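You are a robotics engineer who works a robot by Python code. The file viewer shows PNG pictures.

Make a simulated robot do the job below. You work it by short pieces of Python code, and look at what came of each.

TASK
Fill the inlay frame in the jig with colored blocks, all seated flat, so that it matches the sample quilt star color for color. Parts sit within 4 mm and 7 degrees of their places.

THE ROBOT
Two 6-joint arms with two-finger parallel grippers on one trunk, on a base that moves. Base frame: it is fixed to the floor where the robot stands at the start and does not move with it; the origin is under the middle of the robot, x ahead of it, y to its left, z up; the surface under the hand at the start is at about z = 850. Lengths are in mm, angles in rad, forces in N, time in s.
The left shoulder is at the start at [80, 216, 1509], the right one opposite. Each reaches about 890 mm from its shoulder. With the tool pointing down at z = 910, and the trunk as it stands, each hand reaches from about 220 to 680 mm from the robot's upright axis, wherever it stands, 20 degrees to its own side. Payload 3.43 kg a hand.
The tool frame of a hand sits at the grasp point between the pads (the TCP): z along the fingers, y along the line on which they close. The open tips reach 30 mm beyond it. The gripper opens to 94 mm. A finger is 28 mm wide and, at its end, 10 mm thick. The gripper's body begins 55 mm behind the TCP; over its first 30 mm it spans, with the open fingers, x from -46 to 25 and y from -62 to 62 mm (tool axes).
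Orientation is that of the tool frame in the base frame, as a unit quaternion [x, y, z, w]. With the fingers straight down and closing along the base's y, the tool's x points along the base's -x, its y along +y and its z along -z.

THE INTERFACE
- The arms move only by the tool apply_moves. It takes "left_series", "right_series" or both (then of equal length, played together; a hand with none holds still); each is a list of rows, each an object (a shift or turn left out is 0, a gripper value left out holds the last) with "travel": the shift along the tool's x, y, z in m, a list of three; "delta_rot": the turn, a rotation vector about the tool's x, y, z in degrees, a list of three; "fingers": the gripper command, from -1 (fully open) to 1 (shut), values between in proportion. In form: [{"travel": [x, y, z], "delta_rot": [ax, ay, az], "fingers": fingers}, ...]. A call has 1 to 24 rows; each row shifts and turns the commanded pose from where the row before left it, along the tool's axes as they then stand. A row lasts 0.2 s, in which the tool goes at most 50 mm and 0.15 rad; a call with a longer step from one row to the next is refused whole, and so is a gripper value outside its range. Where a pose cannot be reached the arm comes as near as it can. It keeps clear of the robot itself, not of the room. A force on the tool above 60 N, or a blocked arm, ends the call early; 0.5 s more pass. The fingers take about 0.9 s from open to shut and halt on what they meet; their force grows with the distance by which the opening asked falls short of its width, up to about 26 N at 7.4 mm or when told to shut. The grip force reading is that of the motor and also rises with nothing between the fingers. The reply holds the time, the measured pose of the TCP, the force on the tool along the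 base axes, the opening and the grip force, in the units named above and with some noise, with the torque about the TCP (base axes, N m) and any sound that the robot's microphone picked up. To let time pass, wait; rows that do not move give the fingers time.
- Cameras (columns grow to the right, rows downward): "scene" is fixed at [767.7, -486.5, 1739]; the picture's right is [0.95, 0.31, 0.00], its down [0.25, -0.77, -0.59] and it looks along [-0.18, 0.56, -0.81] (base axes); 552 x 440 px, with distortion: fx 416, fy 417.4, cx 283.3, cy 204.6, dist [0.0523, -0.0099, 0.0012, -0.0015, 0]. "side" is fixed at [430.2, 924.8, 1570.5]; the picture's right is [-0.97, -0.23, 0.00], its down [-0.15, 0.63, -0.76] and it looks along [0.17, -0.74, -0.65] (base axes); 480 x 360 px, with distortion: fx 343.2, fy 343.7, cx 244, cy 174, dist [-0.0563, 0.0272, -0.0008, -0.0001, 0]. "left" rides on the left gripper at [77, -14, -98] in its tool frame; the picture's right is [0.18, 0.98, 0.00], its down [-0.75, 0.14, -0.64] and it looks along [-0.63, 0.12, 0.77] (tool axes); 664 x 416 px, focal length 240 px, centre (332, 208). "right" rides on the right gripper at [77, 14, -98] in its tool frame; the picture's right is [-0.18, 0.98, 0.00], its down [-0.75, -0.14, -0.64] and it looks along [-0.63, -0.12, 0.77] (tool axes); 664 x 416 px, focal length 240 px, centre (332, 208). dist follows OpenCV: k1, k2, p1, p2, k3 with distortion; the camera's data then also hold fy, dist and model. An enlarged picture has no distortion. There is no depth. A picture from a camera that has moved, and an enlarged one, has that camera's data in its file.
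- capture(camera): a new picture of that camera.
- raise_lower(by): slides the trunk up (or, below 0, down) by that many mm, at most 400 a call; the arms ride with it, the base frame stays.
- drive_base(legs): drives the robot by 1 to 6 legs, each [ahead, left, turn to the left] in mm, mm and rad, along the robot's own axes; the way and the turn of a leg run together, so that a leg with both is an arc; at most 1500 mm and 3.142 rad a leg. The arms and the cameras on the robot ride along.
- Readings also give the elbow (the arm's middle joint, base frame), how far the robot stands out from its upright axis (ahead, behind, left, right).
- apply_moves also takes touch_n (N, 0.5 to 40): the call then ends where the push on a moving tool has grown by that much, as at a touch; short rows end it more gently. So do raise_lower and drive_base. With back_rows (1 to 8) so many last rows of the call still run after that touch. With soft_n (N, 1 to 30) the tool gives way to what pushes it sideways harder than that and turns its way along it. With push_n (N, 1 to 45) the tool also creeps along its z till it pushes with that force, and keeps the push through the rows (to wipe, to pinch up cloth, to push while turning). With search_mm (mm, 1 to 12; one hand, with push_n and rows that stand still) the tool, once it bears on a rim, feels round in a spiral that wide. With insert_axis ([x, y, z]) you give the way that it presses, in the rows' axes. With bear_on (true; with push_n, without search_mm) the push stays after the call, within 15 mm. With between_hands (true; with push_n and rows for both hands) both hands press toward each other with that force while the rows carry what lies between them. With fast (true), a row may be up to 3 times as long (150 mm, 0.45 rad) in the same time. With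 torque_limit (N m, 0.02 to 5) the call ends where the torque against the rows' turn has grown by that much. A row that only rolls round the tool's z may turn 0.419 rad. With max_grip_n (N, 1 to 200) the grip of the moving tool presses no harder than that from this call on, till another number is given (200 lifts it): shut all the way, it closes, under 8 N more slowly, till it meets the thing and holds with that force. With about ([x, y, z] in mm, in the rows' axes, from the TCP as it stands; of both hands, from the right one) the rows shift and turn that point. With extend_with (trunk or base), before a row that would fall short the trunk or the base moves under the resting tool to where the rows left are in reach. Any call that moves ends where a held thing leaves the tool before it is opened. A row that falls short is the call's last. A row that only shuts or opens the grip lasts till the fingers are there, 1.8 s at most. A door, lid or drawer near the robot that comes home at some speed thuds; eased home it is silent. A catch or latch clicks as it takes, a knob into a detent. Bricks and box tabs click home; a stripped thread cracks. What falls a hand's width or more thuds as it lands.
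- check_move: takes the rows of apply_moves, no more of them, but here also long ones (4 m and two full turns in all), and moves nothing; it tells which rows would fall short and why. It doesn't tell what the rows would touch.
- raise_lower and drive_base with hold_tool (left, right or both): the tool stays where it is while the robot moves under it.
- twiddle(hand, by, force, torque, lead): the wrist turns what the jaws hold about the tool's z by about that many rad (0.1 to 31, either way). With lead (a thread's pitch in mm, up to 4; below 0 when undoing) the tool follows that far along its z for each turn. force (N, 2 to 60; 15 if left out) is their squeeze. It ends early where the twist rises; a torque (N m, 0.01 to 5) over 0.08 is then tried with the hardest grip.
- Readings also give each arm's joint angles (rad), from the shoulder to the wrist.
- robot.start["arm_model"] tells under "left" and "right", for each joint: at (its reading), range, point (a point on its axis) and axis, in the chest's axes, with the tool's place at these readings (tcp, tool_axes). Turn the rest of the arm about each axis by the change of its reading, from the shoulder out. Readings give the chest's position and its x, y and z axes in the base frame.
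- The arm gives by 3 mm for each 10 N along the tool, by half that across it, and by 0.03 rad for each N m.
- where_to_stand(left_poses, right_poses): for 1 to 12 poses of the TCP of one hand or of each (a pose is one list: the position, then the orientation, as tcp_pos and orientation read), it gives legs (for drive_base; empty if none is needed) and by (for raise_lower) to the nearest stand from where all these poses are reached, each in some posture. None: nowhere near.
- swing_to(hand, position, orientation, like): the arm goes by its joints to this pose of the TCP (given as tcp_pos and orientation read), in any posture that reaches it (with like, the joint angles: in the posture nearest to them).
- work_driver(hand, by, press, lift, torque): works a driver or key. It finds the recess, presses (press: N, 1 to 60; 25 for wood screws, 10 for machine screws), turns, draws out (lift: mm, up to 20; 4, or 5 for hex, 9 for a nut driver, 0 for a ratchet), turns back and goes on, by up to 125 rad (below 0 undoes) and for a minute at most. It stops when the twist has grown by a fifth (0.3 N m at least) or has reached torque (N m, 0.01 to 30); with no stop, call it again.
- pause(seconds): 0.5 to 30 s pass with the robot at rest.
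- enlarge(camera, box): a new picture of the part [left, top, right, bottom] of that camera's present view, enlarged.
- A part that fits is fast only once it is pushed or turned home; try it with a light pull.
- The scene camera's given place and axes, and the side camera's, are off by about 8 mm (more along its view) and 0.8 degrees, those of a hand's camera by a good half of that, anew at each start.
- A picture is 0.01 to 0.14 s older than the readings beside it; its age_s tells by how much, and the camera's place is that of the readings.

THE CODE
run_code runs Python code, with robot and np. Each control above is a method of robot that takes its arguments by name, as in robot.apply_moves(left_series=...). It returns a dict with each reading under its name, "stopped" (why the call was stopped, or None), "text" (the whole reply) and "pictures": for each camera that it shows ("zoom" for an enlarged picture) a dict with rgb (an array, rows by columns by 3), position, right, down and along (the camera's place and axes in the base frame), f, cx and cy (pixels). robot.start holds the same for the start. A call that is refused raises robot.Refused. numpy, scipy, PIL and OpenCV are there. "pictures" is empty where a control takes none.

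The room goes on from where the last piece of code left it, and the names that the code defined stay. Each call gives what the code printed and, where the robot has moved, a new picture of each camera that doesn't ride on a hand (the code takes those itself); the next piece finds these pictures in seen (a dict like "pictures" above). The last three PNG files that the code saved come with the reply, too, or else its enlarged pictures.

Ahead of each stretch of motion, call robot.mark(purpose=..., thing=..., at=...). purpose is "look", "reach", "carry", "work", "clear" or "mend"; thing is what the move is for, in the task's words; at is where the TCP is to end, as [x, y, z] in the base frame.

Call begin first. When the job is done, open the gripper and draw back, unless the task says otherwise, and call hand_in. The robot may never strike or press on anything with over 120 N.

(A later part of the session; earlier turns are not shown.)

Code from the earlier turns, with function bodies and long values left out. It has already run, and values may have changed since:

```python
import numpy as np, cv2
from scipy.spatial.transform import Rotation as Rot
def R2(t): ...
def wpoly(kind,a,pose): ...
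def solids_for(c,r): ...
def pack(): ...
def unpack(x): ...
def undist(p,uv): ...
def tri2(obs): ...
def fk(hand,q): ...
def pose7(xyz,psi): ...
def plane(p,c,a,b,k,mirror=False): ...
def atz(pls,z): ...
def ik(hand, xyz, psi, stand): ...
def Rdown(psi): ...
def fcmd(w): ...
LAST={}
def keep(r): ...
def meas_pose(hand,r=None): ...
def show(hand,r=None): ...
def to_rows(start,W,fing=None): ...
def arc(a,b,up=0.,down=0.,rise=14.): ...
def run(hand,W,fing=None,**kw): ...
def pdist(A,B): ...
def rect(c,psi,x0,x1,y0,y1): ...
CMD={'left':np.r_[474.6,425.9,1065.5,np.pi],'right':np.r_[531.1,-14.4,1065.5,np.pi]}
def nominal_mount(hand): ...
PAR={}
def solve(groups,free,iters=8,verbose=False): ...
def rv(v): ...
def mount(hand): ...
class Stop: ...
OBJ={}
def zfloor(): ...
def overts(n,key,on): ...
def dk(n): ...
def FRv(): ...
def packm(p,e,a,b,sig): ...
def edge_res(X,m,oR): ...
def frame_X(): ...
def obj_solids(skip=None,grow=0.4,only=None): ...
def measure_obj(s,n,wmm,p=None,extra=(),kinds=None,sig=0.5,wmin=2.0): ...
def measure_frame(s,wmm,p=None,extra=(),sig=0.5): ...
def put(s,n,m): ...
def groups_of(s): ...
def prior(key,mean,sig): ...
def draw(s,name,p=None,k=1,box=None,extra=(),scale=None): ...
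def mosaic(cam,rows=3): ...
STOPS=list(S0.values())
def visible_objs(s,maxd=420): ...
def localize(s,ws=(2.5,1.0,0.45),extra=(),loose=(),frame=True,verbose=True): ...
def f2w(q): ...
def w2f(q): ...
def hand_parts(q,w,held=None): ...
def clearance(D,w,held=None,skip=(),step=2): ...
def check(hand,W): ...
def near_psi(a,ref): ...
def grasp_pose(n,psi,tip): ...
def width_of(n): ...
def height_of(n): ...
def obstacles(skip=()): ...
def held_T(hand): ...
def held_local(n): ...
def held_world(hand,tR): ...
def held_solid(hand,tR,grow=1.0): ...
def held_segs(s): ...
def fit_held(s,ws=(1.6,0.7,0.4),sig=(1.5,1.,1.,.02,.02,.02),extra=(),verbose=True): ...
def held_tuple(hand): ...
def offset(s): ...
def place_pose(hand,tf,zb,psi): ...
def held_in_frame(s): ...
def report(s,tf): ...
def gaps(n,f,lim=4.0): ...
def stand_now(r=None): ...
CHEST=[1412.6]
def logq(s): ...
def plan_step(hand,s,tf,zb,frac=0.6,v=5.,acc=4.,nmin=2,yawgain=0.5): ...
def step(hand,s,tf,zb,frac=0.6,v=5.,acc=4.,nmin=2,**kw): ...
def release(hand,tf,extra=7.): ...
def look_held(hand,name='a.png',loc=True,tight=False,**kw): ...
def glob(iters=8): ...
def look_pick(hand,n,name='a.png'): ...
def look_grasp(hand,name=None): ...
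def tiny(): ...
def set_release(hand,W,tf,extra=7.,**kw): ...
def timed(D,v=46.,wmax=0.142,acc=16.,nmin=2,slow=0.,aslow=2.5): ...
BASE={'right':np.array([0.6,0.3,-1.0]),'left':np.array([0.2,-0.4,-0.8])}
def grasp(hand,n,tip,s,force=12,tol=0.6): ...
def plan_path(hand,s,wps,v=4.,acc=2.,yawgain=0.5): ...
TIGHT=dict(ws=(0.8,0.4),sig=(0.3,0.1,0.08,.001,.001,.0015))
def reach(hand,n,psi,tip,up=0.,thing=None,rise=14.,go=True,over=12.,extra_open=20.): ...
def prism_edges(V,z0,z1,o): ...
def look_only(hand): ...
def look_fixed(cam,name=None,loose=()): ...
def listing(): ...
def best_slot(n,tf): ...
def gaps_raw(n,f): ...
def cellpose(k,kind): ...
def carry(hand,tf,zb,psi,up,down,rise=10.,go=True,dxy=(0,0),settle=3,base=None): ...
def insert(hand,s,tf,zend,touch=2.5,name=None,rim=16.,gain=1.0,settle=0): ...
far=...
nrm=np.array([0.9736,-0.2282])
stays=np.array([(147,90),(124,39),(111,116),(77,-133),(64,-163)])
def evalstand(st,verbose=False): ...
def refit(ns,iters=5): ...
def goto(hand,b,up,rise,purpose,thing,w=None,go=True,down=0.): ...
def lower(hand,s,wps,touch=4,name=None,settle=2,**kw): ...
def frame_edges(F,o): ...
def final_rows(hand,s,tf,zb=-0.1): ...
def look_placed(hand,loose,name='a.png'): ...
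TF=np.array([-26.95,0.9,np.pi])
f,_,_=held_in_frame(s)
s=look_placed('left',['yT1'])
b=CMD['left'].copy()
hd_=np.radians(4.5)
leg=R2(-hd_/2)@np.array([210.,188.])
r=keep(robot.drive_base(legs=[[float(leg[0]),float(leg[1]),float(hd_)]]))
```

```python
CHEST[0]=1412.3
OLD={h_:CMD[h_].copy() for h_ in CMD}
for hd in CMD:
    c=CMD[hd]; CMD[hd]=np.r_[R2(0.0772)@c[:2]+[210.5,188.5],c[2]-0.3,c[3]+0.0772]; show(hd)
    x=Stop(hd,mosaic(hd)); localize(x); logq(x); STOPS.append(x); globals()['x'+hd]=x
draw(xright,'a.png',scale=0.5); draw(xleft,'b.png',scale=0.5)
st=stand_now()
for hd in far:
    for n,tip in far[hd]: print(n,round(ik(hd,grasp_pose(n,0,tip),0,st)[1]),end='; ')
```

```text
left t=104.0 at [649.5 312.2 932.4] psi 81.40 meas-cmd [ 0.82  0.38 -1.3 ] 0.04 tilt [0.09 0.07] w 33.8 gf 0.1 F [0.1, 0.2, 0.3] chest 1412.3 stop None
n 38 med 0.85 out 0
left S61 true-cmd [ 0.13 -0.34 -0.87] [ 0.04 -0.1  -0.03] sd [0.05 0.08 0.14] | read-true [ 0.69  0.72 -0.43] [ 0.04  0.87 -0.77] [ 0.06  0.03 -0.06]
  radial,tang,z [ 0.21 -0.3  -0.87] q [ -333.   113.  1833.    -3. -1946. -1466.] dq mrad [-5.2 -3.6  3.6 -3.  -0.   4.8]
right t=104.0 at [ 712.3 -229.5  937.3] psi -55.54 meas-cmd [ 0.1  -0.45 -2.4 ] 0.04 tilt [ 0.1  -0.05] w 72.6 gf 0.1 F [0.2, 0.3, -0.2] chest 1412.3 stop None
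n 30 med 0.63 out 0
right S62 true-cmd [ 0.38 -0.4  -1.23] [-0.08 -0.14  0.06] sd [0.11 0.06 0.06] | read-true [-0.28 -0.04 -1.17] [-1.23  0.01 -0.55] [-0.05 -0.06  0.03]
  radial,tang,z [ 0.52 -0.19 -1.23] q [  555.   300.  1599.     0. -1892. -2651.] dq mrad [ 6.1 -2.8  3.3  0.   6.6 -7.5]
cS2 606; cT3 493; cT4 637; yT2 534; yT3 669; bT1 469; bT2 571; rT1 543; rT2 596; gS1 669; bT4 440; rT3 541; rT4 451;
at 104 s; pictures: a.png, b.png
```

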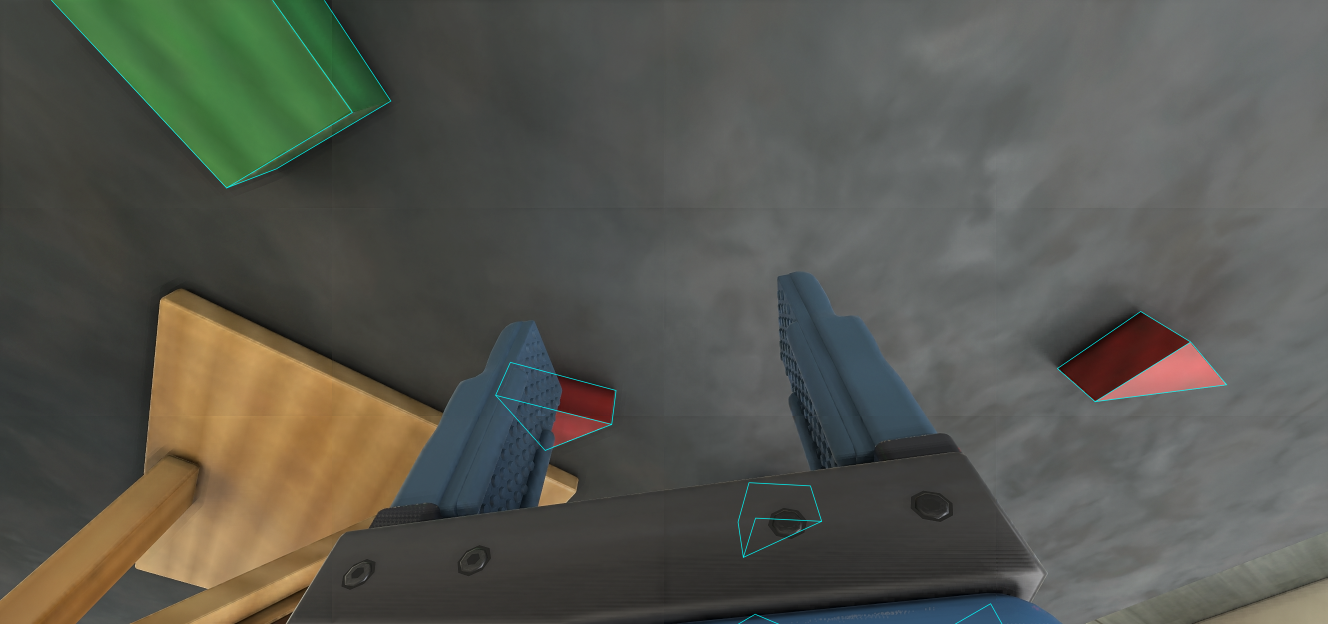

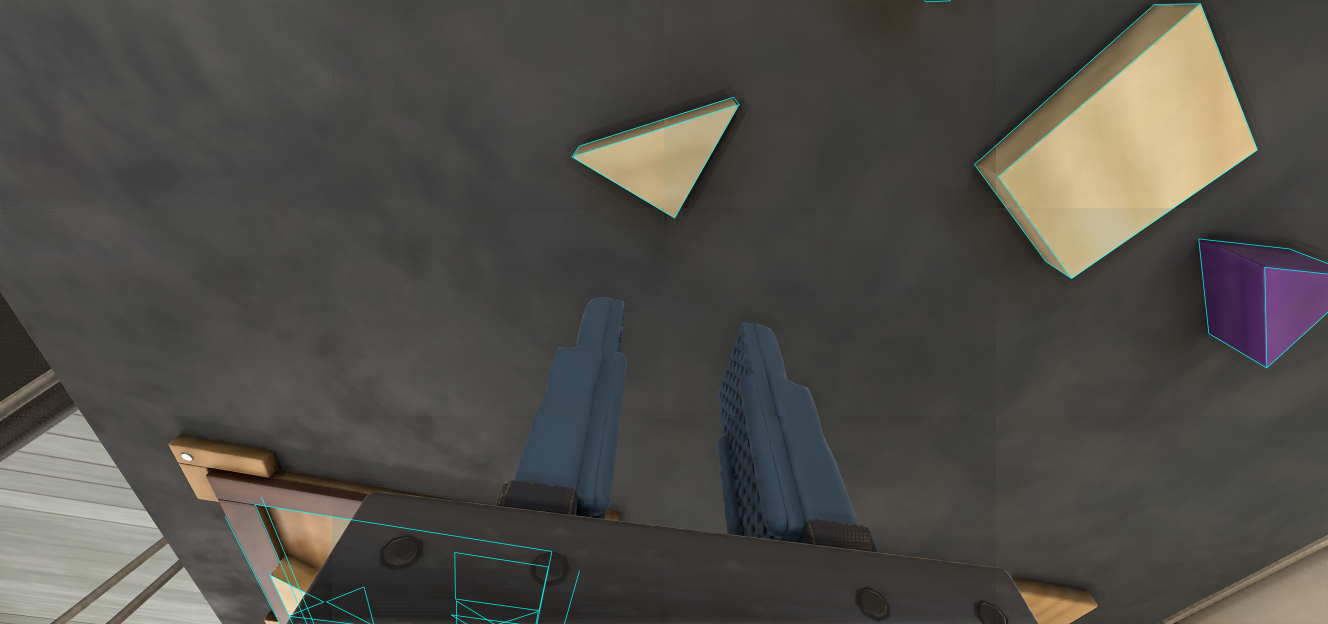

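```python
def fetch(hand,n,psi,tip,up,rise=14,tol=0.8,force=10,name=None,extra_open=20.):
    reach(hand,n,np.radians(psi),tip,up=up,rise=rise,extra_open=extra_open)
    s=look_pick(hand,n,name='b.png'); assert s.ok, 'piece not found'
    grasp(hand,n,tip,s,tol=tol,force=force)
    s=look_grasp(hand,name=name)
    assert abs(-30-PAR['H'+hand][2]-tip)<1.6 and abs(LAST[hand+'_grip_width']-width_of(n))<1.2
    return s
s=fetch('left','cS2',52.7,7.8,up=0,rise=2,tol=1.0,force=12)
TF=np.array([-54.55,54.55,0.])
W=carry('left',TF,19,np.radians(76.8),up=18,down=9,rise=14,dxy=(0.8,-0.4))
s=look_held('left',**TIGHT); report(s,TF)
```

```text
rows 8 psi [81.36 52.67] clear (13.5, 'tip', 'cS2', 199) (13.5, 'tip', 'cS2', 199) at grasp (7.9, 'fing', 'pT1', 0) ztop 934.0 | every row is in reach
left t=106.1 at [786.8 360.4 908.7] psi 52.62 meas-cmd [-0.05 -1.46 -0.62] -0.05 tilt [-0.1   0.21] w 73.5 gf 0.0 F [-0.4, 0.3, 0.3] chest 1412.2 stop None
n 46 med 0.65 out 0
left S63 true-cmd [-0.96 -1.99 -0.01] [0.21 0.13 0.  ] sd [0.05 0.05 0.04] | read-true [ 0.92  0.52 -0.6 ] [-0.01  0.08  0.46] [-0.05 -0.02  0.02]
  radial,tang,z [-0.78 -2.06 -0.01] q [ -173.   464.  1253.    -2. -1721. -2128.] dq mrad [-6.3 -4.1  7.1 -2.  -7.   4.6]
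cS2 moved by [-0.03 -0.1 ] -0.04 edges 7 med 0.41
n 38 med 0.53 out 0
left S64 true-cmd [-0.45 -1.   -1.23] [0.08 0.05 0.09] sd [0.06 0.05 0.04] | read-true [ 2.    1.19 -0.39] [-0.7   0.44 -1.46] [ 0.03  0.05 -0.02]
  radial,tang,z [-0.36 -1.03 -1.23] q [ -169.   468.  1180.    -2. -1651. -2129.] dq mrad [-3.4 -1.2  0.7 -2.  -2.5  5.5]
cS2 moved by [-0.08  0.05] -0.02 edges 7 med 0.39
grasp error [ 0.26  0.3  -0.72] 0.11
left t=109.3 at [788.8 361.1 888.4] psi 52.72 meas-cmd [ 1.65 -1.31 -0.22] 0.09 tilt [-0.15  0.05] w 52.9 gf 12.3 F [-1.7, -1.2, -0.5] chest 1412.2 stop None
n 30 med 0.87 out 1
left S65 true-cmd [ 0.1  -0.96 -0.57] [0.04 0.17 0.08] sd [0.03 0.04 0.04] | read-true [ 1.55 -0.35  0.35] [ 0.01  1.18 -0.06] [ 0.07  0.02 -0.01]
  radial,tang,z [ 0.18 -0.95 -0.57] q [ -169.   469.  1178.    -2. -1651. -2129.] dq mrad [-3.4 -0.2 -1.3 -2.  -2.5  5.5]
n 14 med 0.42 out 0
in hand cS2 [ -0.31   0.16 -37.76] [ -0.02   0.01 -90.21] sd [0.06 0.06 0.09] [0.15 0.11 0.12] tips over base 7.76
rows 15 psi [52.63 76.96] clear arc (13.4, 'held', 'cT2', 199) end (4.4, 'held', 'cT2', 19) ztop 932.0 | left hand would fall short: row 12 (row 12: the arm would meet the robot's body; short by 10.0 mm and 0.017 rad; no clear posture reaches the last pose from here; it does with the base -100.0 mm ahead and 0.0 to the left; it does with the tool turned by [-0.227, -0.14, 0.0] rad about the base axes; with extend_with the robot looks for a place from which the rows are in reach)
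Traceback (most recent call last):
  File "code68", line 11, in <module>
    W=carry('left',TF,19,np.radians(76.8),up=18,down=9,rise=14,dxy=(0.8,-0.4))
  File "code54", line 39, in carry
    assert c1[0]>6 and c2[0]>2.5 and 'every row is in reach' in c['text']
           ^^^^^^^^^^^^^^^^^^^^^^^^^^^^^^^^^^^^^^^^^^^^^^^^^^^^^^^^^^^^^^
AssertionError
at 109 s; pictures: scene, side, b.png
```

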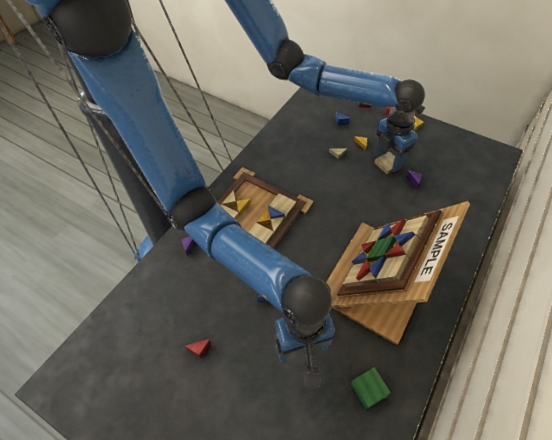

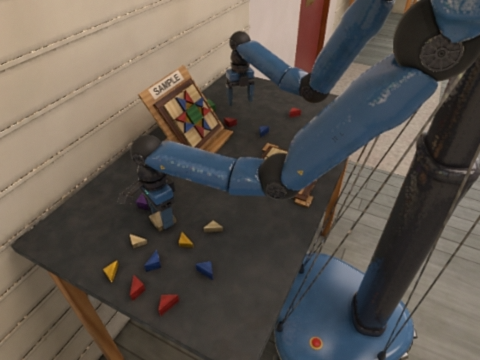

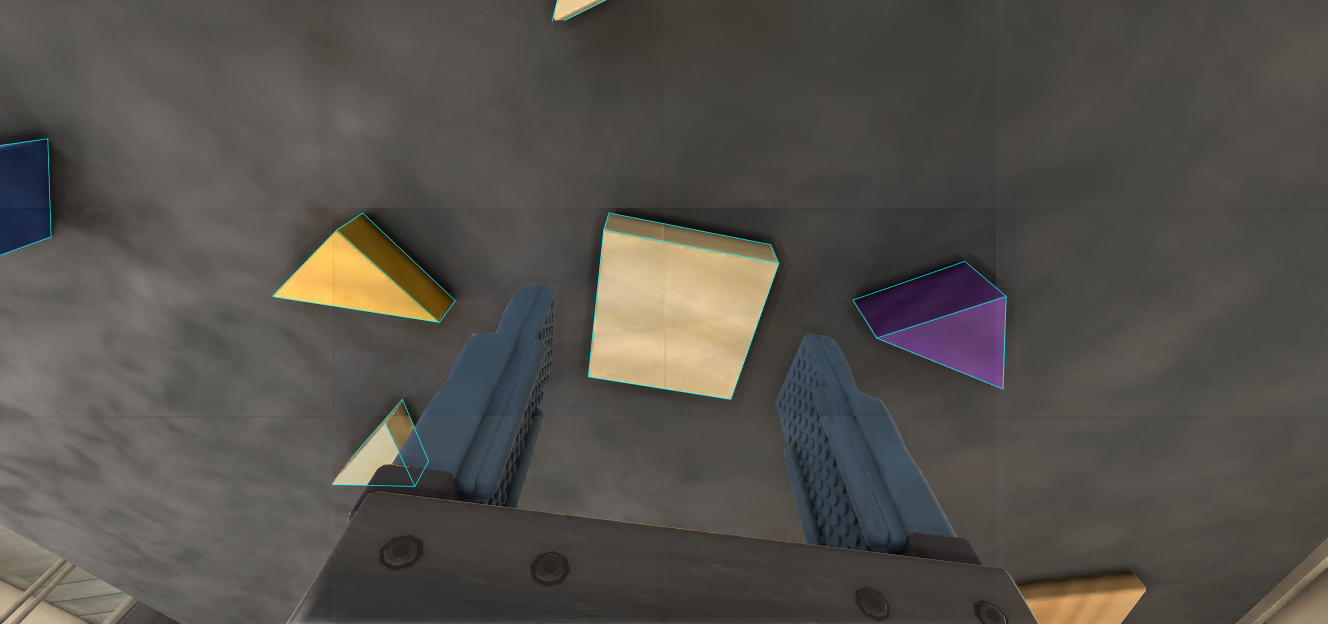

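```python
def reachable(hand,xy,psi,z=(925,895)):
    a=CMD[hand].copy(); a[2]=max(a[2],925); b=np.r_[xy,z[0],np.radians(psi)]; c=b.copy(); c[2]=z[1]
    r=robot.check_move(**{hand+'_series':to_rows(CMD[hand],[a,b,c])}); return r['text']
for hd,psi in(('left',76.8),('left',166.8),('right',256.8)):
    print(hd,psi)
    for n_ in (68,40,0,-27,-54,-68):
        row=[]
        for t_ in (68,40,0,-40,-68):
            tx=reachable(hd,f2w([n_,t_,0])[:2],psi)
            row.append('ok ' if 'every row' in tx else ('BODY' if 'body' in tx else ('ARM' if 'other' in tx else 'X '+tx[40:90])))
        print(n_,row)
tiny()
```

```text
left 76.8
68 ['ok ', 'ok ', 'ok ', 'BODY', 'BODY']
40 ['ok ', 'ok ', 'BODY', 'BODY', 'BODY']
0 ['ok ', 'BODY', 'BODY', 'BODY', 'BODY']
-27 ['ok ', 'BODY', 'BODY', 'BODY', 'BODY']
-54 ['ok ', 'BODY', 'BODY', 'BODY', 'BODY']
-68 ['BODY', 'BODY', 'BODY', 'BODY', 'BODY']
left 166.8
68 ['ok ', 'ok ', 'ok ', 'BODY', 'BODY']
40 ['ok ', 'ok ', 'BODY', 'BODY', 'BODY']
0 ['ok ', 'BODY', 'BODY', 'BODY', 'BODY']
-27 ['ok ', 'BODY', 'BODY', 'BODY', 'BODY']
-54 ['BODY', 'BODY', 'BODY', 'BODY', 'BODY']
-68 ['BODY', 'BODY', 'BODY', 'BODY', 'BODY']
right 256.8
68 ['ok ', 'ok ', 'ok ', 'ok ', 'ok ']
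40 ['ok ', 'ok ', 'ok ', 'ok ', 'ok ']
0 ['ok ', 'ok ', 'ok ', 'ok ', 'ok ']
-27 ['ok ', 'ok ', 'ok ', 'ok ', 'ok ']
-54 ['ok ', 'ok ', 'ok ', 'ok ', 'ok ']
-68 ['ok ', 'ok ', 'ok ', 'ok ', 'ok ']
at 109 s; pictures: scene, side, z.png
```

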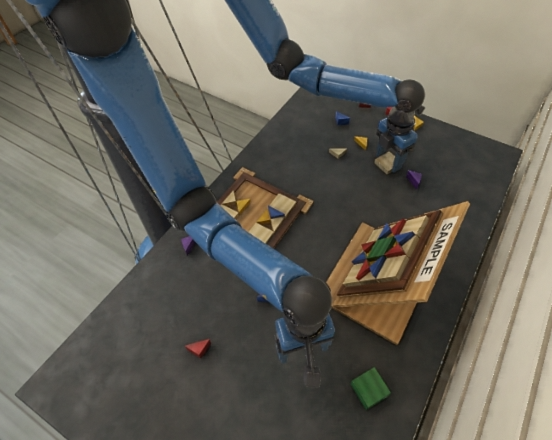

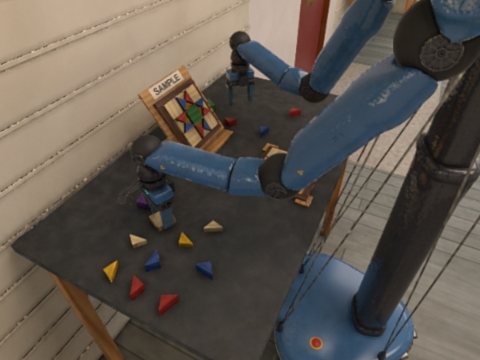

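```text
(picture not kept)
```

```python
def tcp_f(k,kind):
    q=cellpose(k,kind); return f2w(np.r_[q[:2]+13*np.array([np.cos(q[2]),np.sin(q[2])]),0])[:2]
TG=dict(left={'corner':f2w([-54.5,54.5,0])[:2],'c1':tcp_f(1,'c'),'c3':tcp_f(3,'c'),'y1':tcp_f(1,'y'),'y3':tcp_f(3,'y'),'b2':tcp_f(2,'b'),'b3':tcp_f(3,'b'),'r1':tcp_f(1,'r'),'r3':tcp_f(3,'r')},
        right={'g':PAR['FP'][:2].copy(),'r0':tcp_f(0,'r'),'r2':tcp_f(2,'r'),'b1':tcp_f(1,'b')})
far=dict(left=[('cT3',7.8),('cT4',7.8),('yT2',10.7),('yT3',10.7),('bT1',18),('bT2',18),('rT1',18),('rT2',18)],right=[('bT4',18),('rT3',18),('rT4',18)])
def ev(st):
    Dm=max(ik(hd,grasp_pose(n,0,tip),0,st)[1] for hd in far for n,tip in far[hd])
    azl=min(np.degrees(ik('left',[*p,920],0,st)[0][0]) for p in TG['left'].values())
    azr=min(np.degrees(ik('right',[*p,920],0,st)[0][0]) for p in TG['right'].values())
    edge=302.8-((stays@R2(st[2]).T+st[:2])@nrm).max()
    return Dm,azl,azr,edge
res_=[]
for hdg in np.arange(-26,-5,2.):
    for x in np.arange(120,215,5):
        for y in np.arange(90,215,5):
            st=np.array([x,y,np.radians(hdg),1412.3]); Dm,azl,azr,edge=ev(st)
            res_.append((min((674-Dm)/2,azl+56,azr+56,(edge-15)/2),x,y,hdg,Dm,azl,azr,edge))
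res_.sort(reverse=True)
for r_ in res_[:8]: print(np.round(r_,1))
stn=stand_now()
def as_now(p,st): return R2(stn[2]-st[2])@(np.array(p[:2])-st[:2])+stn[:2]
st2=np.array([res_[0][1],res_[0][2],np.radians(res_[0][3]),1412.3]); dpsi=np.degrees(stn[2]-st2[2])
PS=dict(corner=76.8,c1=166.8,c3=166.8,y1=166.8,y3=-13.2,b2=-13.2,b3=76.8,r1=76.8,r3=76.8,g=346.8,r0=166.8,r2=166.8,b1=256.8)
for hd in TG:
    for k,p in TG[hd].items(): print(hd,k,reachable(hd,as_now(p,st2),PS[k]+dpsi,z=(935,895))[:150])
tiny()
```

```text
[  8.1 155.  190.  -18.  657.9 -47.8 -46.7  41.2]
[  7.9 155.  195.  -18.  656.6 -48.1 -46.   42.4]
[  7.8 160.  185.  -18.  655.1 -48.2 -47.8  35.2]
[  7.6 160.  180.  -18.  656.5 -47.9 -48.4  34.1]
[  7.5 160.  190.  -20.  658.4 -47.3 -48.5  33.8]
[  7.5 155.  200.  -18.  657.5 -48.5 -45.3  43.5]
[  7.5 165.  195.  -20.  654.9 -48.5 -48.2  30. ]
[  7.4 160.  190.  -18.  653.7 -48.6 -47.1  36.4]
left corner every row is in reach
left c1 every row is in reach
left c3 every row is in reach
left y1 every row is in reach
left y3 every row is in reach
left b2 every row is in reach
left b3 every row is in reach
left r1 every row is in reach
left r3 every row is in reach
right g every row is in reach
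right r0 every row is in reach
right r2 every row is in reach
right b1 every row is in reach
at 109 s; pictures: scene, side, z.png
```

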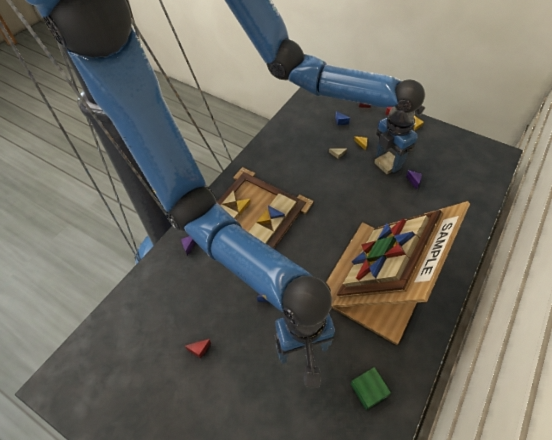

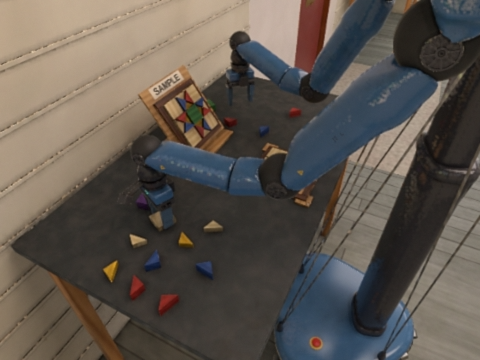

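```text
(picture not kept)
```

```python
st2=np.array([157.,188.,np.radians(-18),1412.3]); dpsi=np.degrees(stn[2]-st2[2])
PK=dict(cT3=197.3,cT4=173.4,yT2=143.5,yT3=102.3,bT1=159.3,bT2=79.5,rT1=59.7,rT2=107.5,bT4=244.3,rT3=184.9,rT4=213.8)
for hd in far:
    for n,tip in far[hd]:
        g=grasp_pose(n,np.radians(PK[n]),tip); print(hd,n,reachable(hd,as_now(g,st2),PK[n]+dpsi,z=(925,g[2]))[:150])
def hand_parts(q,w,held=None):
    z=q[2]; Ps=[]
    for s in(1,-1):
        a,b=sorted([s*w/2,s*(w/2+11)]); Ps.append(('tip',rect(q,q[3],-14,14,a,b),z-30))
        a,b=sorted([s*w/2,s*(w/2+18)]); Ps.append(('fing',rect(q,q[3],-16,16,a,b),z-12))
    Ps.append(('body',rect(q,q[3],-46,25,-63,63),z+55)); Ps.append(('back',rect(q,q[3],-75,-35,-35,35),z+70)); Ps.append(('house',rect(q,q[3],-50,50,-55,55),z+85)); Ps.append(('cam',rect(q,q[3],30,120,-42,42),z+75))
    if held is not None:
        n,dx,dy,dth,dz=held; c=q[:2]+R2(q[3])@[dx,dy]
        Ps.append(('held',wpoly(n[1],PAR['D'+dk(n)][0],np.r_[c,q[3]+dth]),z+dz))
    return Ps
def obstacles(skip=()):
    O=[(n,)+overts(n,*OBJ[n])[::2] for n in OBJ if OBJ[n] is not None and n not in skip]
    F=FRv()
    for k in range(4):
        a=F[2]+k*np.pi/2
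        O.append(('lip%d'%k,rect(F[:2],a,F[3],F[4]+.3,-F[4],F[4]),F[6]))
        O.append(('jig',rect(F[:2],a,F[4],116,70,116),F[6]-2)); O.append(('jig',rect(F[:2],a,F[4],116,-116,-70),F[6]-2))
    c=np.array([706.5,-95.5]);th=np.radians(-13.2)
    O.append(('stand',rect(c,th,-2,195,-3,243),863.))
    for x in range(0,200,10):
        if x>=30: O.append(('board',rect(c,th,x,205,-3,243),min(1087,864+(x+10-36)*1.45)))
        O.append(('sample',rect(c,th,x,170,16,224),min(1070,864+(x+10+8)*1.45)))
    return O
for n in('rT3','bT4'): print(n,clearance([grasp_pose(n,np.radians(PK[n]),18)],46,skip=[n]))
s=fetch('right','gS1',316.8,17.6,up=0,rise=0,tol=0.9,force=14,name='a.png')
```

```text
left cT3 every row is in reach
left cT4 every row is in reach
left yT2 every row is in reach
left yT3 every row is in reach
left bT1 every row is in reach
left bT2 every row is in reach
left rT1 every row is in reach
left rT2 every row is in reach
right bT4 every row is in reach
right rT3 every row is in reach
right rT4 every row is in reach
rT3 (-9.3, 'body', 'sample', 0)
bT4 (31.3, 'fing', 'jig', 0)
<string>:46: RuntimeWarning: invalid value encountered in divide
rows 8 psi [304.42 316.59] clear (13.2, 'tip', 'gS1', 199) (13.2, 'tip', 'gS1', 199) at grasp (30.2, 'body', 'board', 0) ztop 940.0 | every row is in reach
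right t=111.2 at [ 855.5 -246.4  918.6] psi -43.43 meas-cmd [ 0.01 -1.73 -0.72] -0.02 tilt [ 0.28 -0.23] w 72.6 gf 0.2 F [-0.1, -0.2, -0.3] chest 1412.2 stop None
n 14 med 0.52 out 1
right S66 true-cmd [ 0.06 -1.18 -0.38] [-0.24 -0.27 -0.01] sd [0.41 0.41 0.14] | read-true [-0.05 -0.55 -0.34] [0.16 0.55 1.  ] [-0.05 -0.04  0.01]
  radial,tang,z [ 0.5  -1.08 -0.38] q [  466.   756.   775.    -3. -1524. -2772.] dq mrad [ 3.7 -8.2 15.8 -3.  -0.6 -2.8]
gS1 moved by [0.68 0.02] 0.02 edges 7 med 0.55
n 14 med 0.65 out 1
right S67 true-cmd [-0.46 -0.86 -0.63] [-0.22 -0.25 -0.09] sd [0.41 0.41 0.12] | read-true [-0.08  0.06  0.22] [ 0.09 -0.13  0.4 ] [-0.04 -0.03 -0.03]
  radial,tang,z [-0.11 -0.97 -0.63] q [  464.   778.   667.    -3. -1438. -2770.] dq mrad [  3.5 -15.2  29.   -3.   -6.8  -2.2]
gS1 moved by [ 0.05 -0.39] -0.02 edges 7 med 0.65
grasp error [-0.84 -0.02  0.06] -0.07
right t=114.6 at [ 855.7 -245.1  898.2] psi -43.43 meas-cmd [-0.74 -1.2  -0.41] -0.04 tilt [ 0.28 -0.23] w 52.9 gf 12.5 F [0.4, 0.8, 0.4] chest 1412.2 stop None
right S68 true-cmd [-0.66 -1.29 -0.31] [-0.24 -0.3  -0.06] sd [0.42 0.42 0.42] | read-true [-0.08  0.09 -0.1 ] [ 0.08 -0.09  0.1 ] [-0.   -0.01 -0.01]
  radial,tang,z [-0.13 -1.44 -0.31] q [  464.   778.   667.    -2. -1436. -2772.] dq mrad [  3.5 -15.2  29.   -2.   -4.8  -4.2]
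n 14 med 0.7 out 0
in hand gS1 [ -0.36   0.11 -47.9 ] [-0.06  0.31  0.18] sd [0.06 0.07 0.09] [0.13 0.11 0.12] tips over base 17.9
at 115 s; pictures: scene, side, b.png, a.png
```

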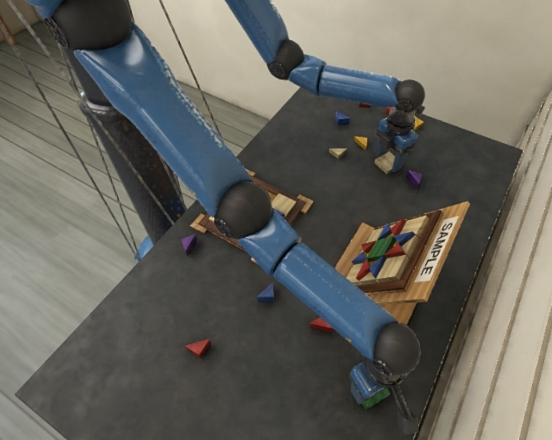

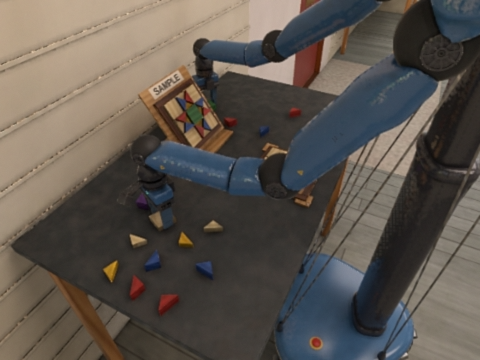

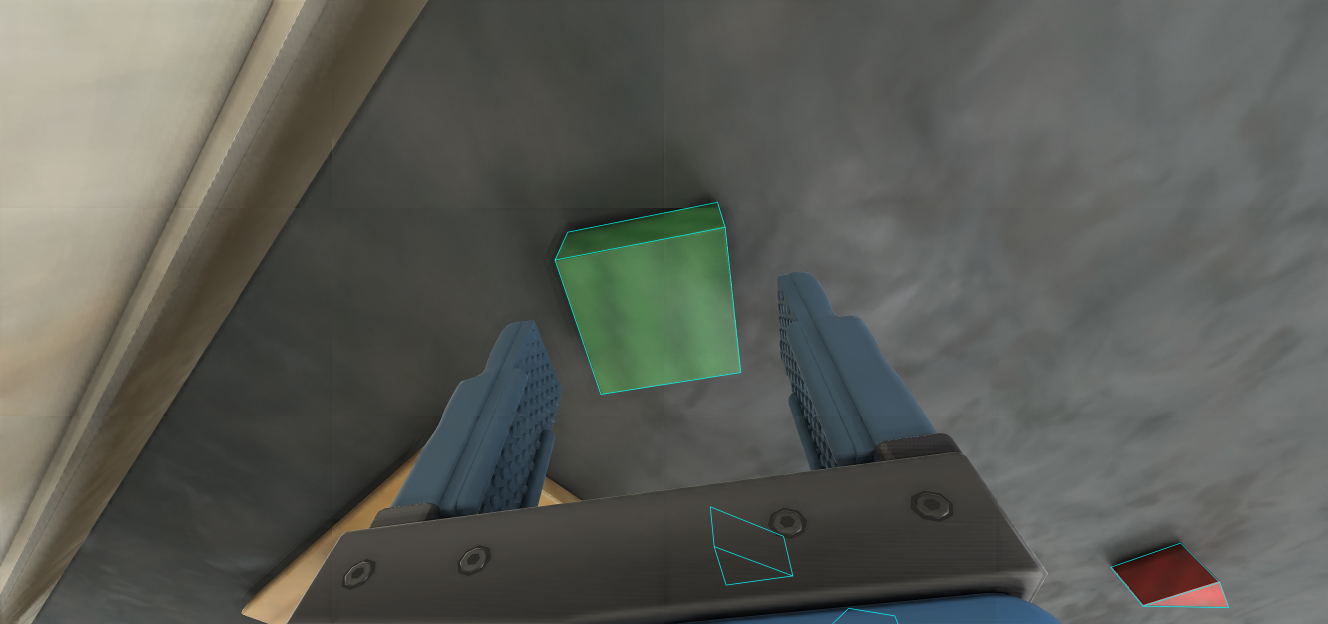

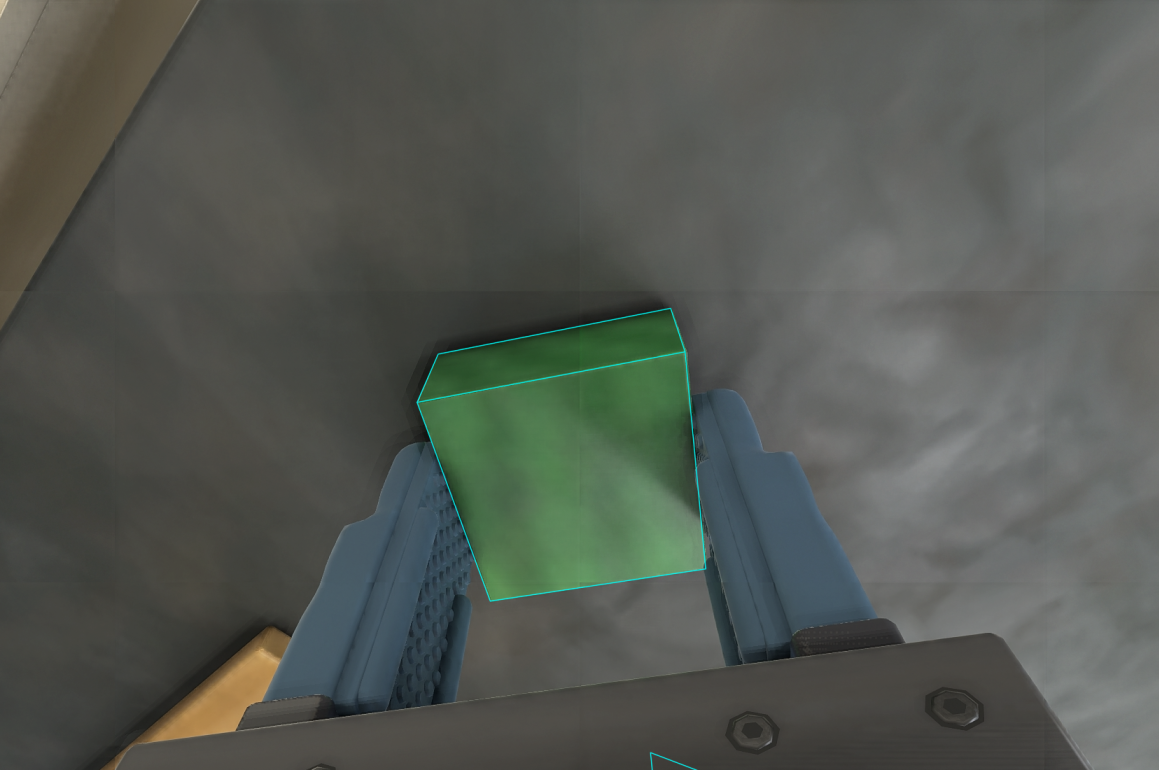

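```python
def run2(WL,WR,**kw):
    n=max(len(WL),len(WR)); pad=lambda W: np.vstack([W]+[W[-1:]]*(n-len(W))); WL,WR=pad(WL),pad(WR)
    a=dict(left_series=to_rows(CMD['left'],WL),right_series=to_rows(CMD['right'],WR))
    c=robot.check_move(**a); print(c['text'][:300]); assert 'every row is in reach' in c['text']
    r=keep(robot.apply_moves(**a,**kw)); CMD['left']=WL[-1].copy(); CMD['right']=WR[-1].copy(); return r
stn=stand_now()
bL=np.r_[as_now(TG['left']['corner']+[4,8],st2),931,np.radians(76.8)+stn[2]-st2[2]]
DLp=arc(CMD['left'],bL,up=18,rise=0); print(bL,clearance(DLp[20:],53,held_tuple('left')))
bR=CMD['right']+[-10,-4,42,0]; DRp=arc(CMD['right'],bR,up=18,rise=0); print(clearance(DRp[20:],53,held_tuple('right')))
for hd,b in(('left',bL),('right',bR)):
    path=[]
    for u in np.linspace(0,1,21):
        stu=stn+(st2-stn)*u; path.append(np.r_[R2(stu[2]-stn[2])@(b[:2]-stn[:2])+stu[:2],b[2],b[3]+stu[2]-stn[2]])
    print(hd,path[-1],clearance(np.array(path),53,held_tuple(hd),step=1))
robot.mark(purpose='carry',thing='cream square block and green square block',at=[float(v) for v in np.r_[TG['left']['corner'],894]])
run2(timed(DLp),timed(DRp)); show('left'); show('right')
dth=st2[2]-stn[2]; leg=R2(-stn[2]-dth/2)@(st2[:2]-stn[:2])/np.sinc(dth/2/np.pi); print(leg,dth)
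r=keep(robot.drive_base(legs=[[float(leg[0]),float(leg[1]),float(dth)]]))
print(r['text'])
```

```text
[492.79 265.53 931.     1.73] (17.5, 'held', 'yT2', 52)
(29.7, 'body', 'board', 8)
left [448.28 152.82 931.     1.34] (21.2, 'held', 'cT2', 20)
right [ 579.47 -456.67  940.61    5.13] (35.8, 'body', 'board', 0)
every row is in reach
left t=116.9 at [491.1 266.6 930.2] psi 98.92 meas-cmd [-1.69  1.07 -0.8 ] -0.29 tilt [0.15 0.17] w 52.9 gf 12.7 F [-0.2, 0.9, 0.0] chest 1412.2 stop None
right t=116.9 at [ 845.6 -250.6  939.4] psi -43.43 meas-cmd [-0.84 -2.7  -1.21] -0.04 tilt [ 0.28 -0.23] w 52.9 gf 12.9 F [-0.2, -0.6, 0.3] chest 1412.2 stop None
[-53.18  -5.32] -0.3911592653589793
t: 118.7
left_tcp_pos: [448.6, 151.8, 931.0]
left_orientation: [0.788, 0.615, 0.001, 0.0]
left_contact_force: [0.1, -0.1, -0.6]
left_moment: [-0.01, 0.01, 0.01]
left_grip_width: 52.9
left_gripper_force: 12.1
left_joint angles: [-0.661, -0.232, 0.0, 2.187, -0.005, -1.955, -0.833]
left_elbow: [275.1, 408.4, 1049.4]
right_tcp_pos: [575.0, -460.8, 938.8]
right_orientation: [0.836, -0.549, 0.001, 0.003]
right_contact_force: [0.5, 0.0, -0.9]
right_moment: [0.0, -0.02, -0.02]
right_grip_width: 52.9
right_gripper_force: 12.6
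right_joint angles: [0.478, 0.714, 0.0, 0.918, -0.003, -1.625, -2.784]
right_elbow: [349.5, -230.3, 1159.3]
trunk travel left (down, up): [-744.0, 96.0]
robot x, y, heading: [162.1, 191.9, -0.326]
stands out: [664.0, 399.0, 354.0, 577.0]
chest position: [160.9, 189.7, 1412.4]
chest axes: [[0.9484, -0.3171, -0.0016], [0.3171, 0.9484, -0.0007], [0.0017, 0.0002, 1.0]]
at 119 s; pictures: scene, side
```

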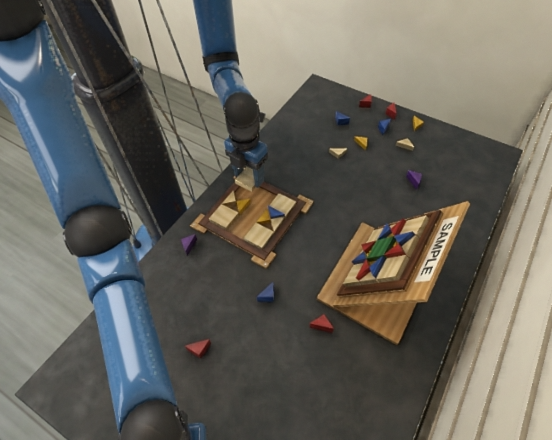

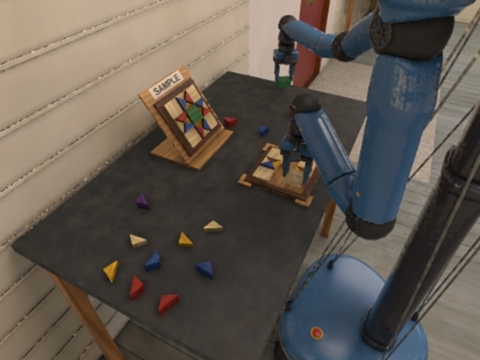

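```python
dh=np.arctan2(-0.3171,0.9484)-0.0770
for hd in CMD:
    c=CMD[hd]; CMD[hd]=np.r_[R2(dh)@(c[:2]-[210.5,188.5])+[160.9,189.7],c[2],c[3]+dh]; show(hd)
def stand_now(r=None): return STAND.copy()
STAND=np.array([160.9,189.7,-0.3226,1412.4])
TF=np.array([-54.55,54.55,0.])
s=look_held('left',**TIGHT); report(s,TF)
```

```text
left t=118.7 at [448.6 151.8 931. ] psi 75.94 meas-cmd [-2.31  0.99  0.  ] -0.37 tilt [0.09 0.07] w 52.9 gf 12.1 F [0.1, -0.1, -0.6] chest 1412.4 stop None
right t=118.7 at [ 575.  -460.8  938.8] psi -66.59 meas-cmd [-1.92 -1.04 -1.81] -0.30 tilt [-0.09 -0.35] w 52.9 gf 12.6 F [0.5, 0.0, -0.9] chest 1412.4 stop None
n 14 med 0.21 out 0
in hand cS2 [ -0.38   0.16 -37.77] [ -0.03  -0.   -90.2 ] sd [0.05 0.04 0.06] [0.06 0.05 0.07] tips over base 7.77
n 44 med 0.55 out 0
left S69 true-cmd [-1.69  1.28 -0.77] [ 0.08 -0.1  -0.35] sd [0.08 0.07 0.09] | read-true [-0.63 -0.29  0.77] [-0.19  0.46 -0.42] [ 0.12 -0.06 -0.03]
held at [-51.46  62.41] err [ 3.09  7.86 -0.99] base over floor 36.02 corners [36.12 36.02 35.92 36.02]
gaps {'left': -8.06, 'near': 2.89}
  radial,tang,z [-2.   -0.69 -0.77] q [ -661.  -232.  2187.    -5. -1955.  -833.] dq mrad [-3.2 -4.9  4.3 -5.   0.5 -3.7]
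at 119 s; pictures: a.png
```

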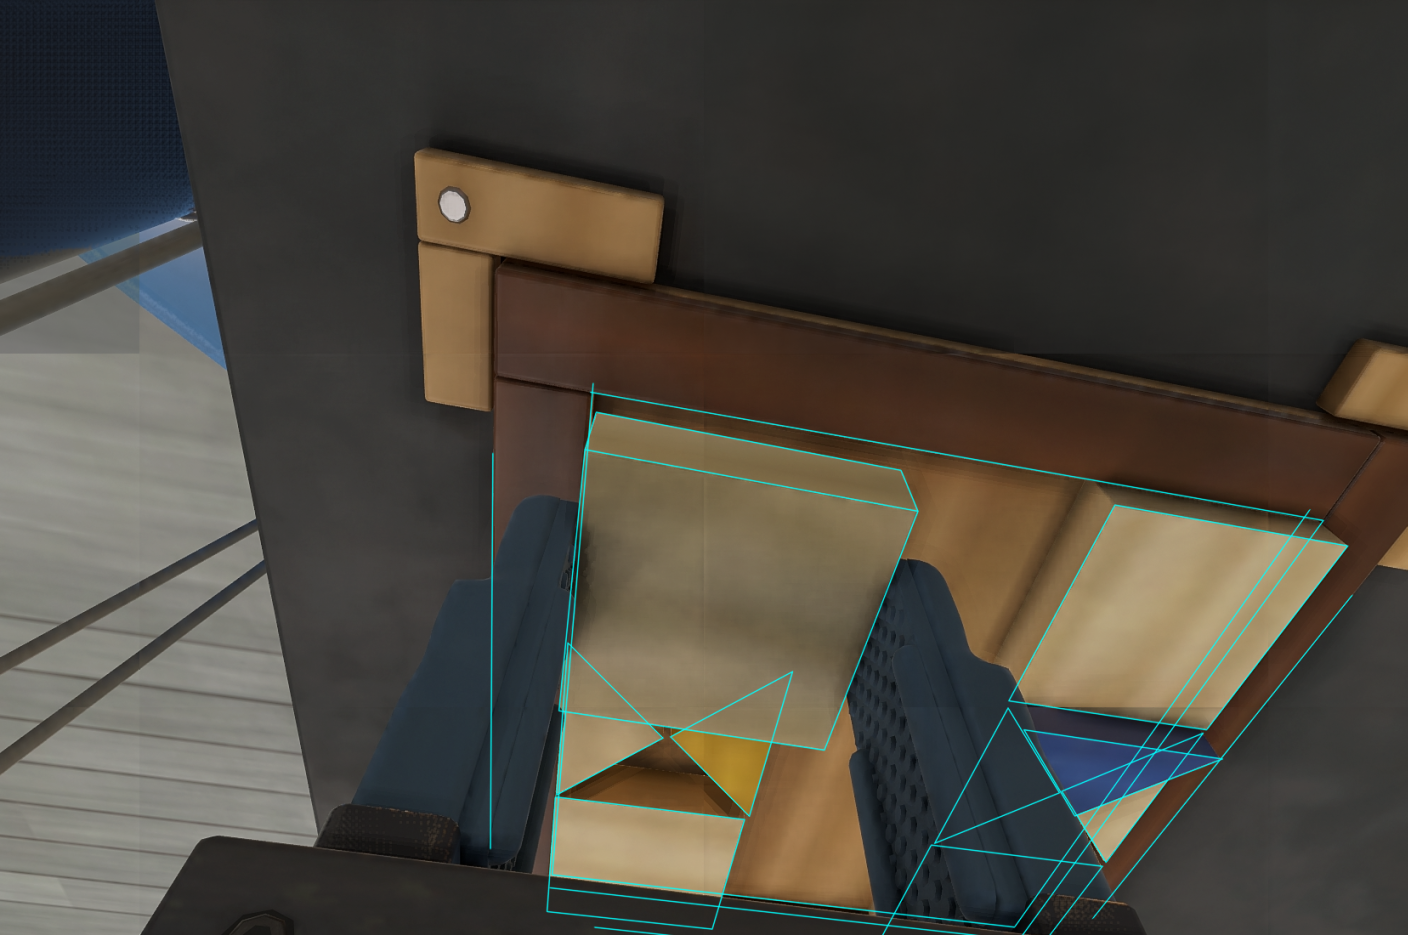

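```python
robot.mark(purpose='carry',thing='cream square block',at=[float(v) for v in place_pose('left',TF,0,np.radians(76.8))[:3]])
W=plan_path('left',s,[(TF+[0.7,0.2,0],25),(TF+[0.5,-0.1,0],18.5)],v=10,acc=3)
d=np.array([-1.0,1.0,0,np.radians(-0.2)]); CMD['left']+=d; W=W+d; CMD['right']+=np.array([-1.8,-0.4,0,np.radians(-0.2)])
run('left',np.vstack([W]+[W[-1:]]*3)); show('left')
s=look_held('left',**TIGHT); report(s,TF)
```

```text
path [ -4.35  -7.15 -17.52] 0.74 6
left t=120.5 at [444.6 145.1 912.8] psi 76.51 meas-cmd [-0.96  0.43 -0.68] -0.34 tilt [0.18 0.14] w 52.9 gf 13.1 F [0.1, -0.3, 0.1] chest 1410.9 stop None
n 14 med 0.26 out 0
in hand cS2 [ -0.37   0.16 -37.78] [ -0.03  -0.01 -90.19] sd [0.05 0.04 0.06] [0.06 0.05 0.07] tips over base 7.78
n 50 med 0.73 out 0
left S70 true-cmd [-2.04  0.18 -0.21] [ 0.09 -0.18 -0.43] sd [0.06 0.06 0.07] | read-true [ 1.08  0.26 -0.46] [ 0.1   0.32 -0.14] [ 0.03 -0.    0.13]
held at [-55.3   54.06] err [-0.75 -0.49 -0.51] base over floor 19.05 corners [19.19 19.02 18.9  19.07]
gaps {'left': 0.5, 'near': -0.73, 'yT1': 1.4, 'cT2': 1.58}
  radial,tang,z [-1.23 -1.63 -0.21] q [ -691.  -234.  2133.    -5. -1899.  -794.] dq mrad [-3.5 -1.   1.8 -5.  -0.8 -3.9]
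at 121 s; pictures: scene, side, a.png
```

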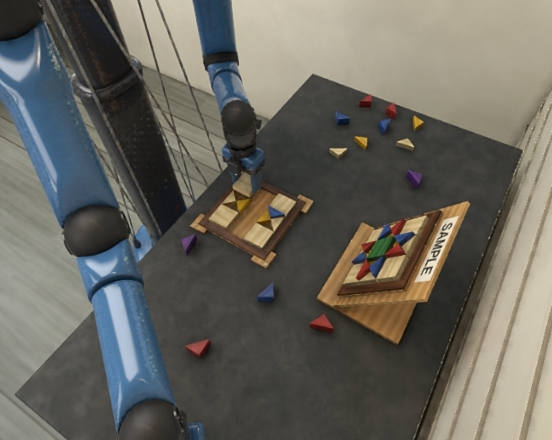

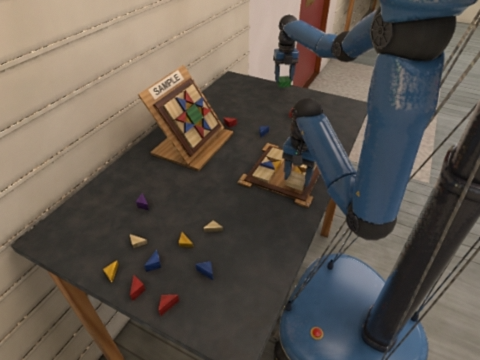

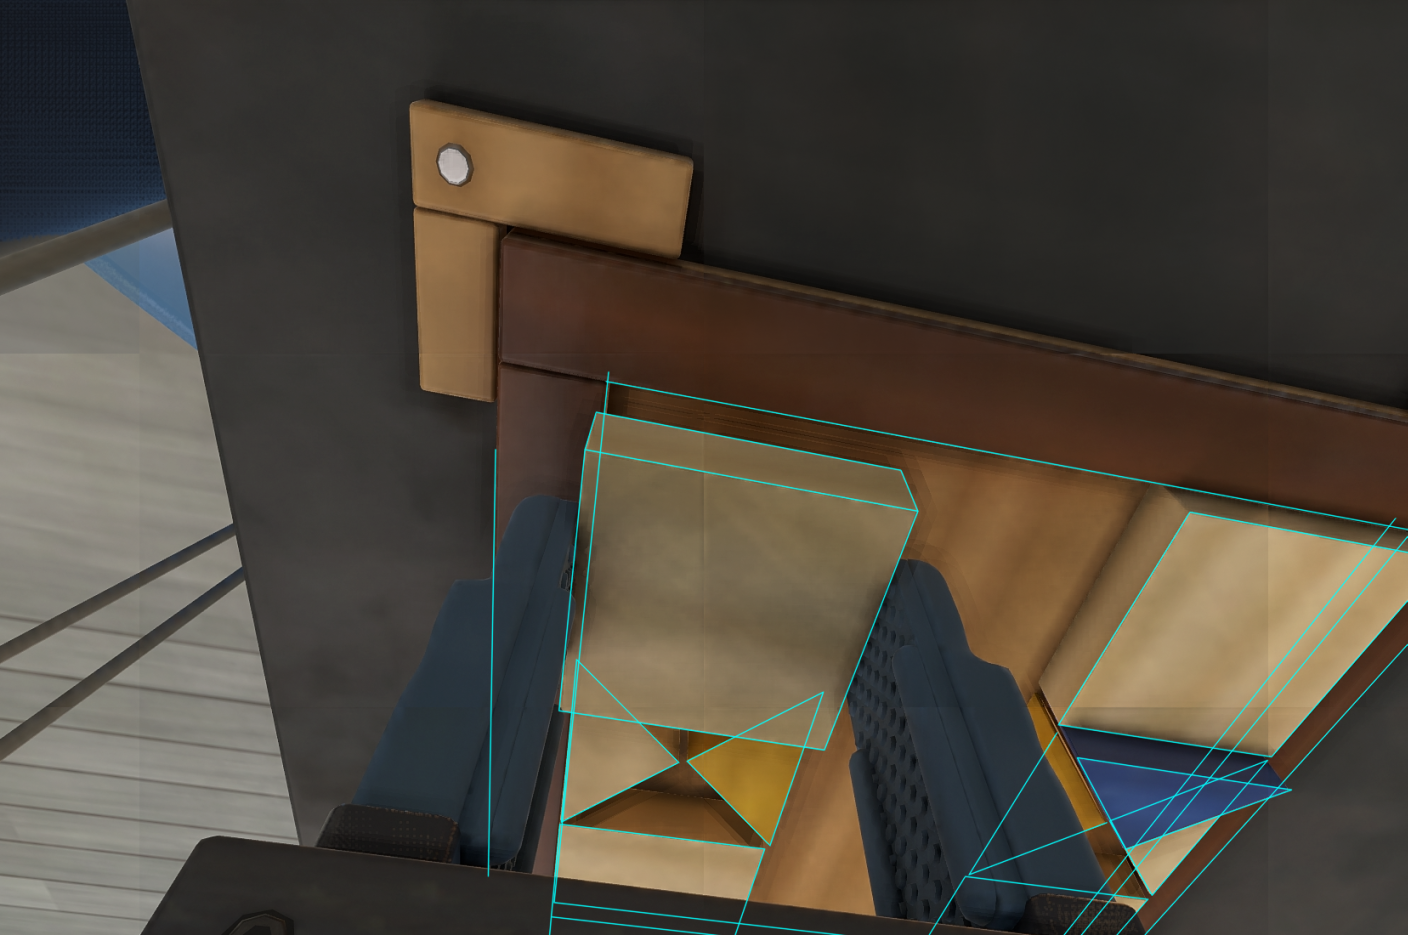

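```python
def rebase(hand,s,frac=1.0):
    d=(offset(s)-np.r_[BASE[hand],0])*frac; CMD[hand]=CMD[hand]+d
    s.cmd=s.cmd+d; PAR[s.id][:3]-=d[:3]; PAR[s.id][3:]=Rot.from_matrix(rv(PAR[s.id][3:])@rv([0,0,-d[3]])).as_rotvec()
rebase('left',s,0.8); STAND[3]=1410.9
s=lower('left',s,[(TF+[0.2,-0.3,0.004],16.8),(TF+[0.45,-0.35,0.004],7.0)],touch=3)
```

```text
path [  1.19  -0.14 -12.05] 0.49 6
left t=122.3 at [445.5 144.8 900.7] psi 76.93 meas-cmd [ 0.14 -0.43 -1.36] -0.08 tilt [0.29 0.37] w 52.9 gf 12.4 F [-1.0, -0.8, 0.2] chest 1410.9 stop None
n 14 med 0.41 out 0
in hand cS2 [ -0.33   0.19 -37.77] [ -0.03   0.01 -90.19] sd [0.04 0.04 0.06] [0.06 0.05 0.07] tips over base 7.77
n 46 med 0.79 out 0
left S71 true-cmd [-0.07 -1.05 -0.13] [ 0.21 -0.2  -0.03] sd [0.05 0.05 0.07] | read-true [ 0.2   0.62 -1.23] [ 0.46 -0.87 -0.12] [0.07 0.04 0.08]
held at [-53.45  53.95] err [ 1.1  -0.6   0.04] base over floor 7.73 corners [7.92 7.76 7.53 7.69]
gaps {'left': 0.83, 'near': 1.33, 'yT1': 0.26, 'cT2': 1.59}
  radial,tang,z [ 0.86 -0.62 -0.13] q [ -686.  -236.  2098.    -5. -1864.  -791.] dq mrad [ 1.   4.2 -7.7 -5.   1.5 -3.1]
at 122 s; pictures: scene, side, z.png
```

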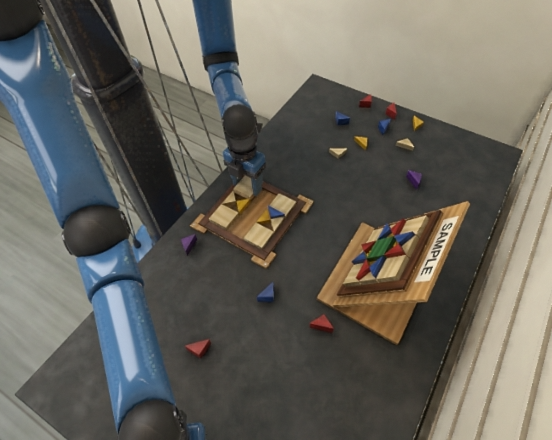

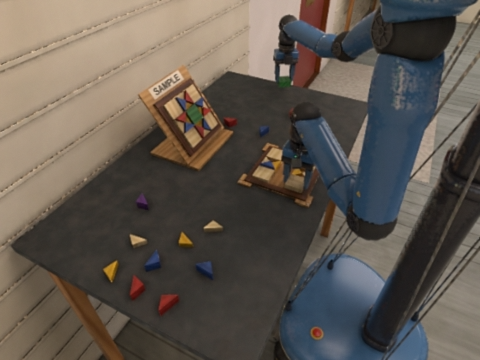

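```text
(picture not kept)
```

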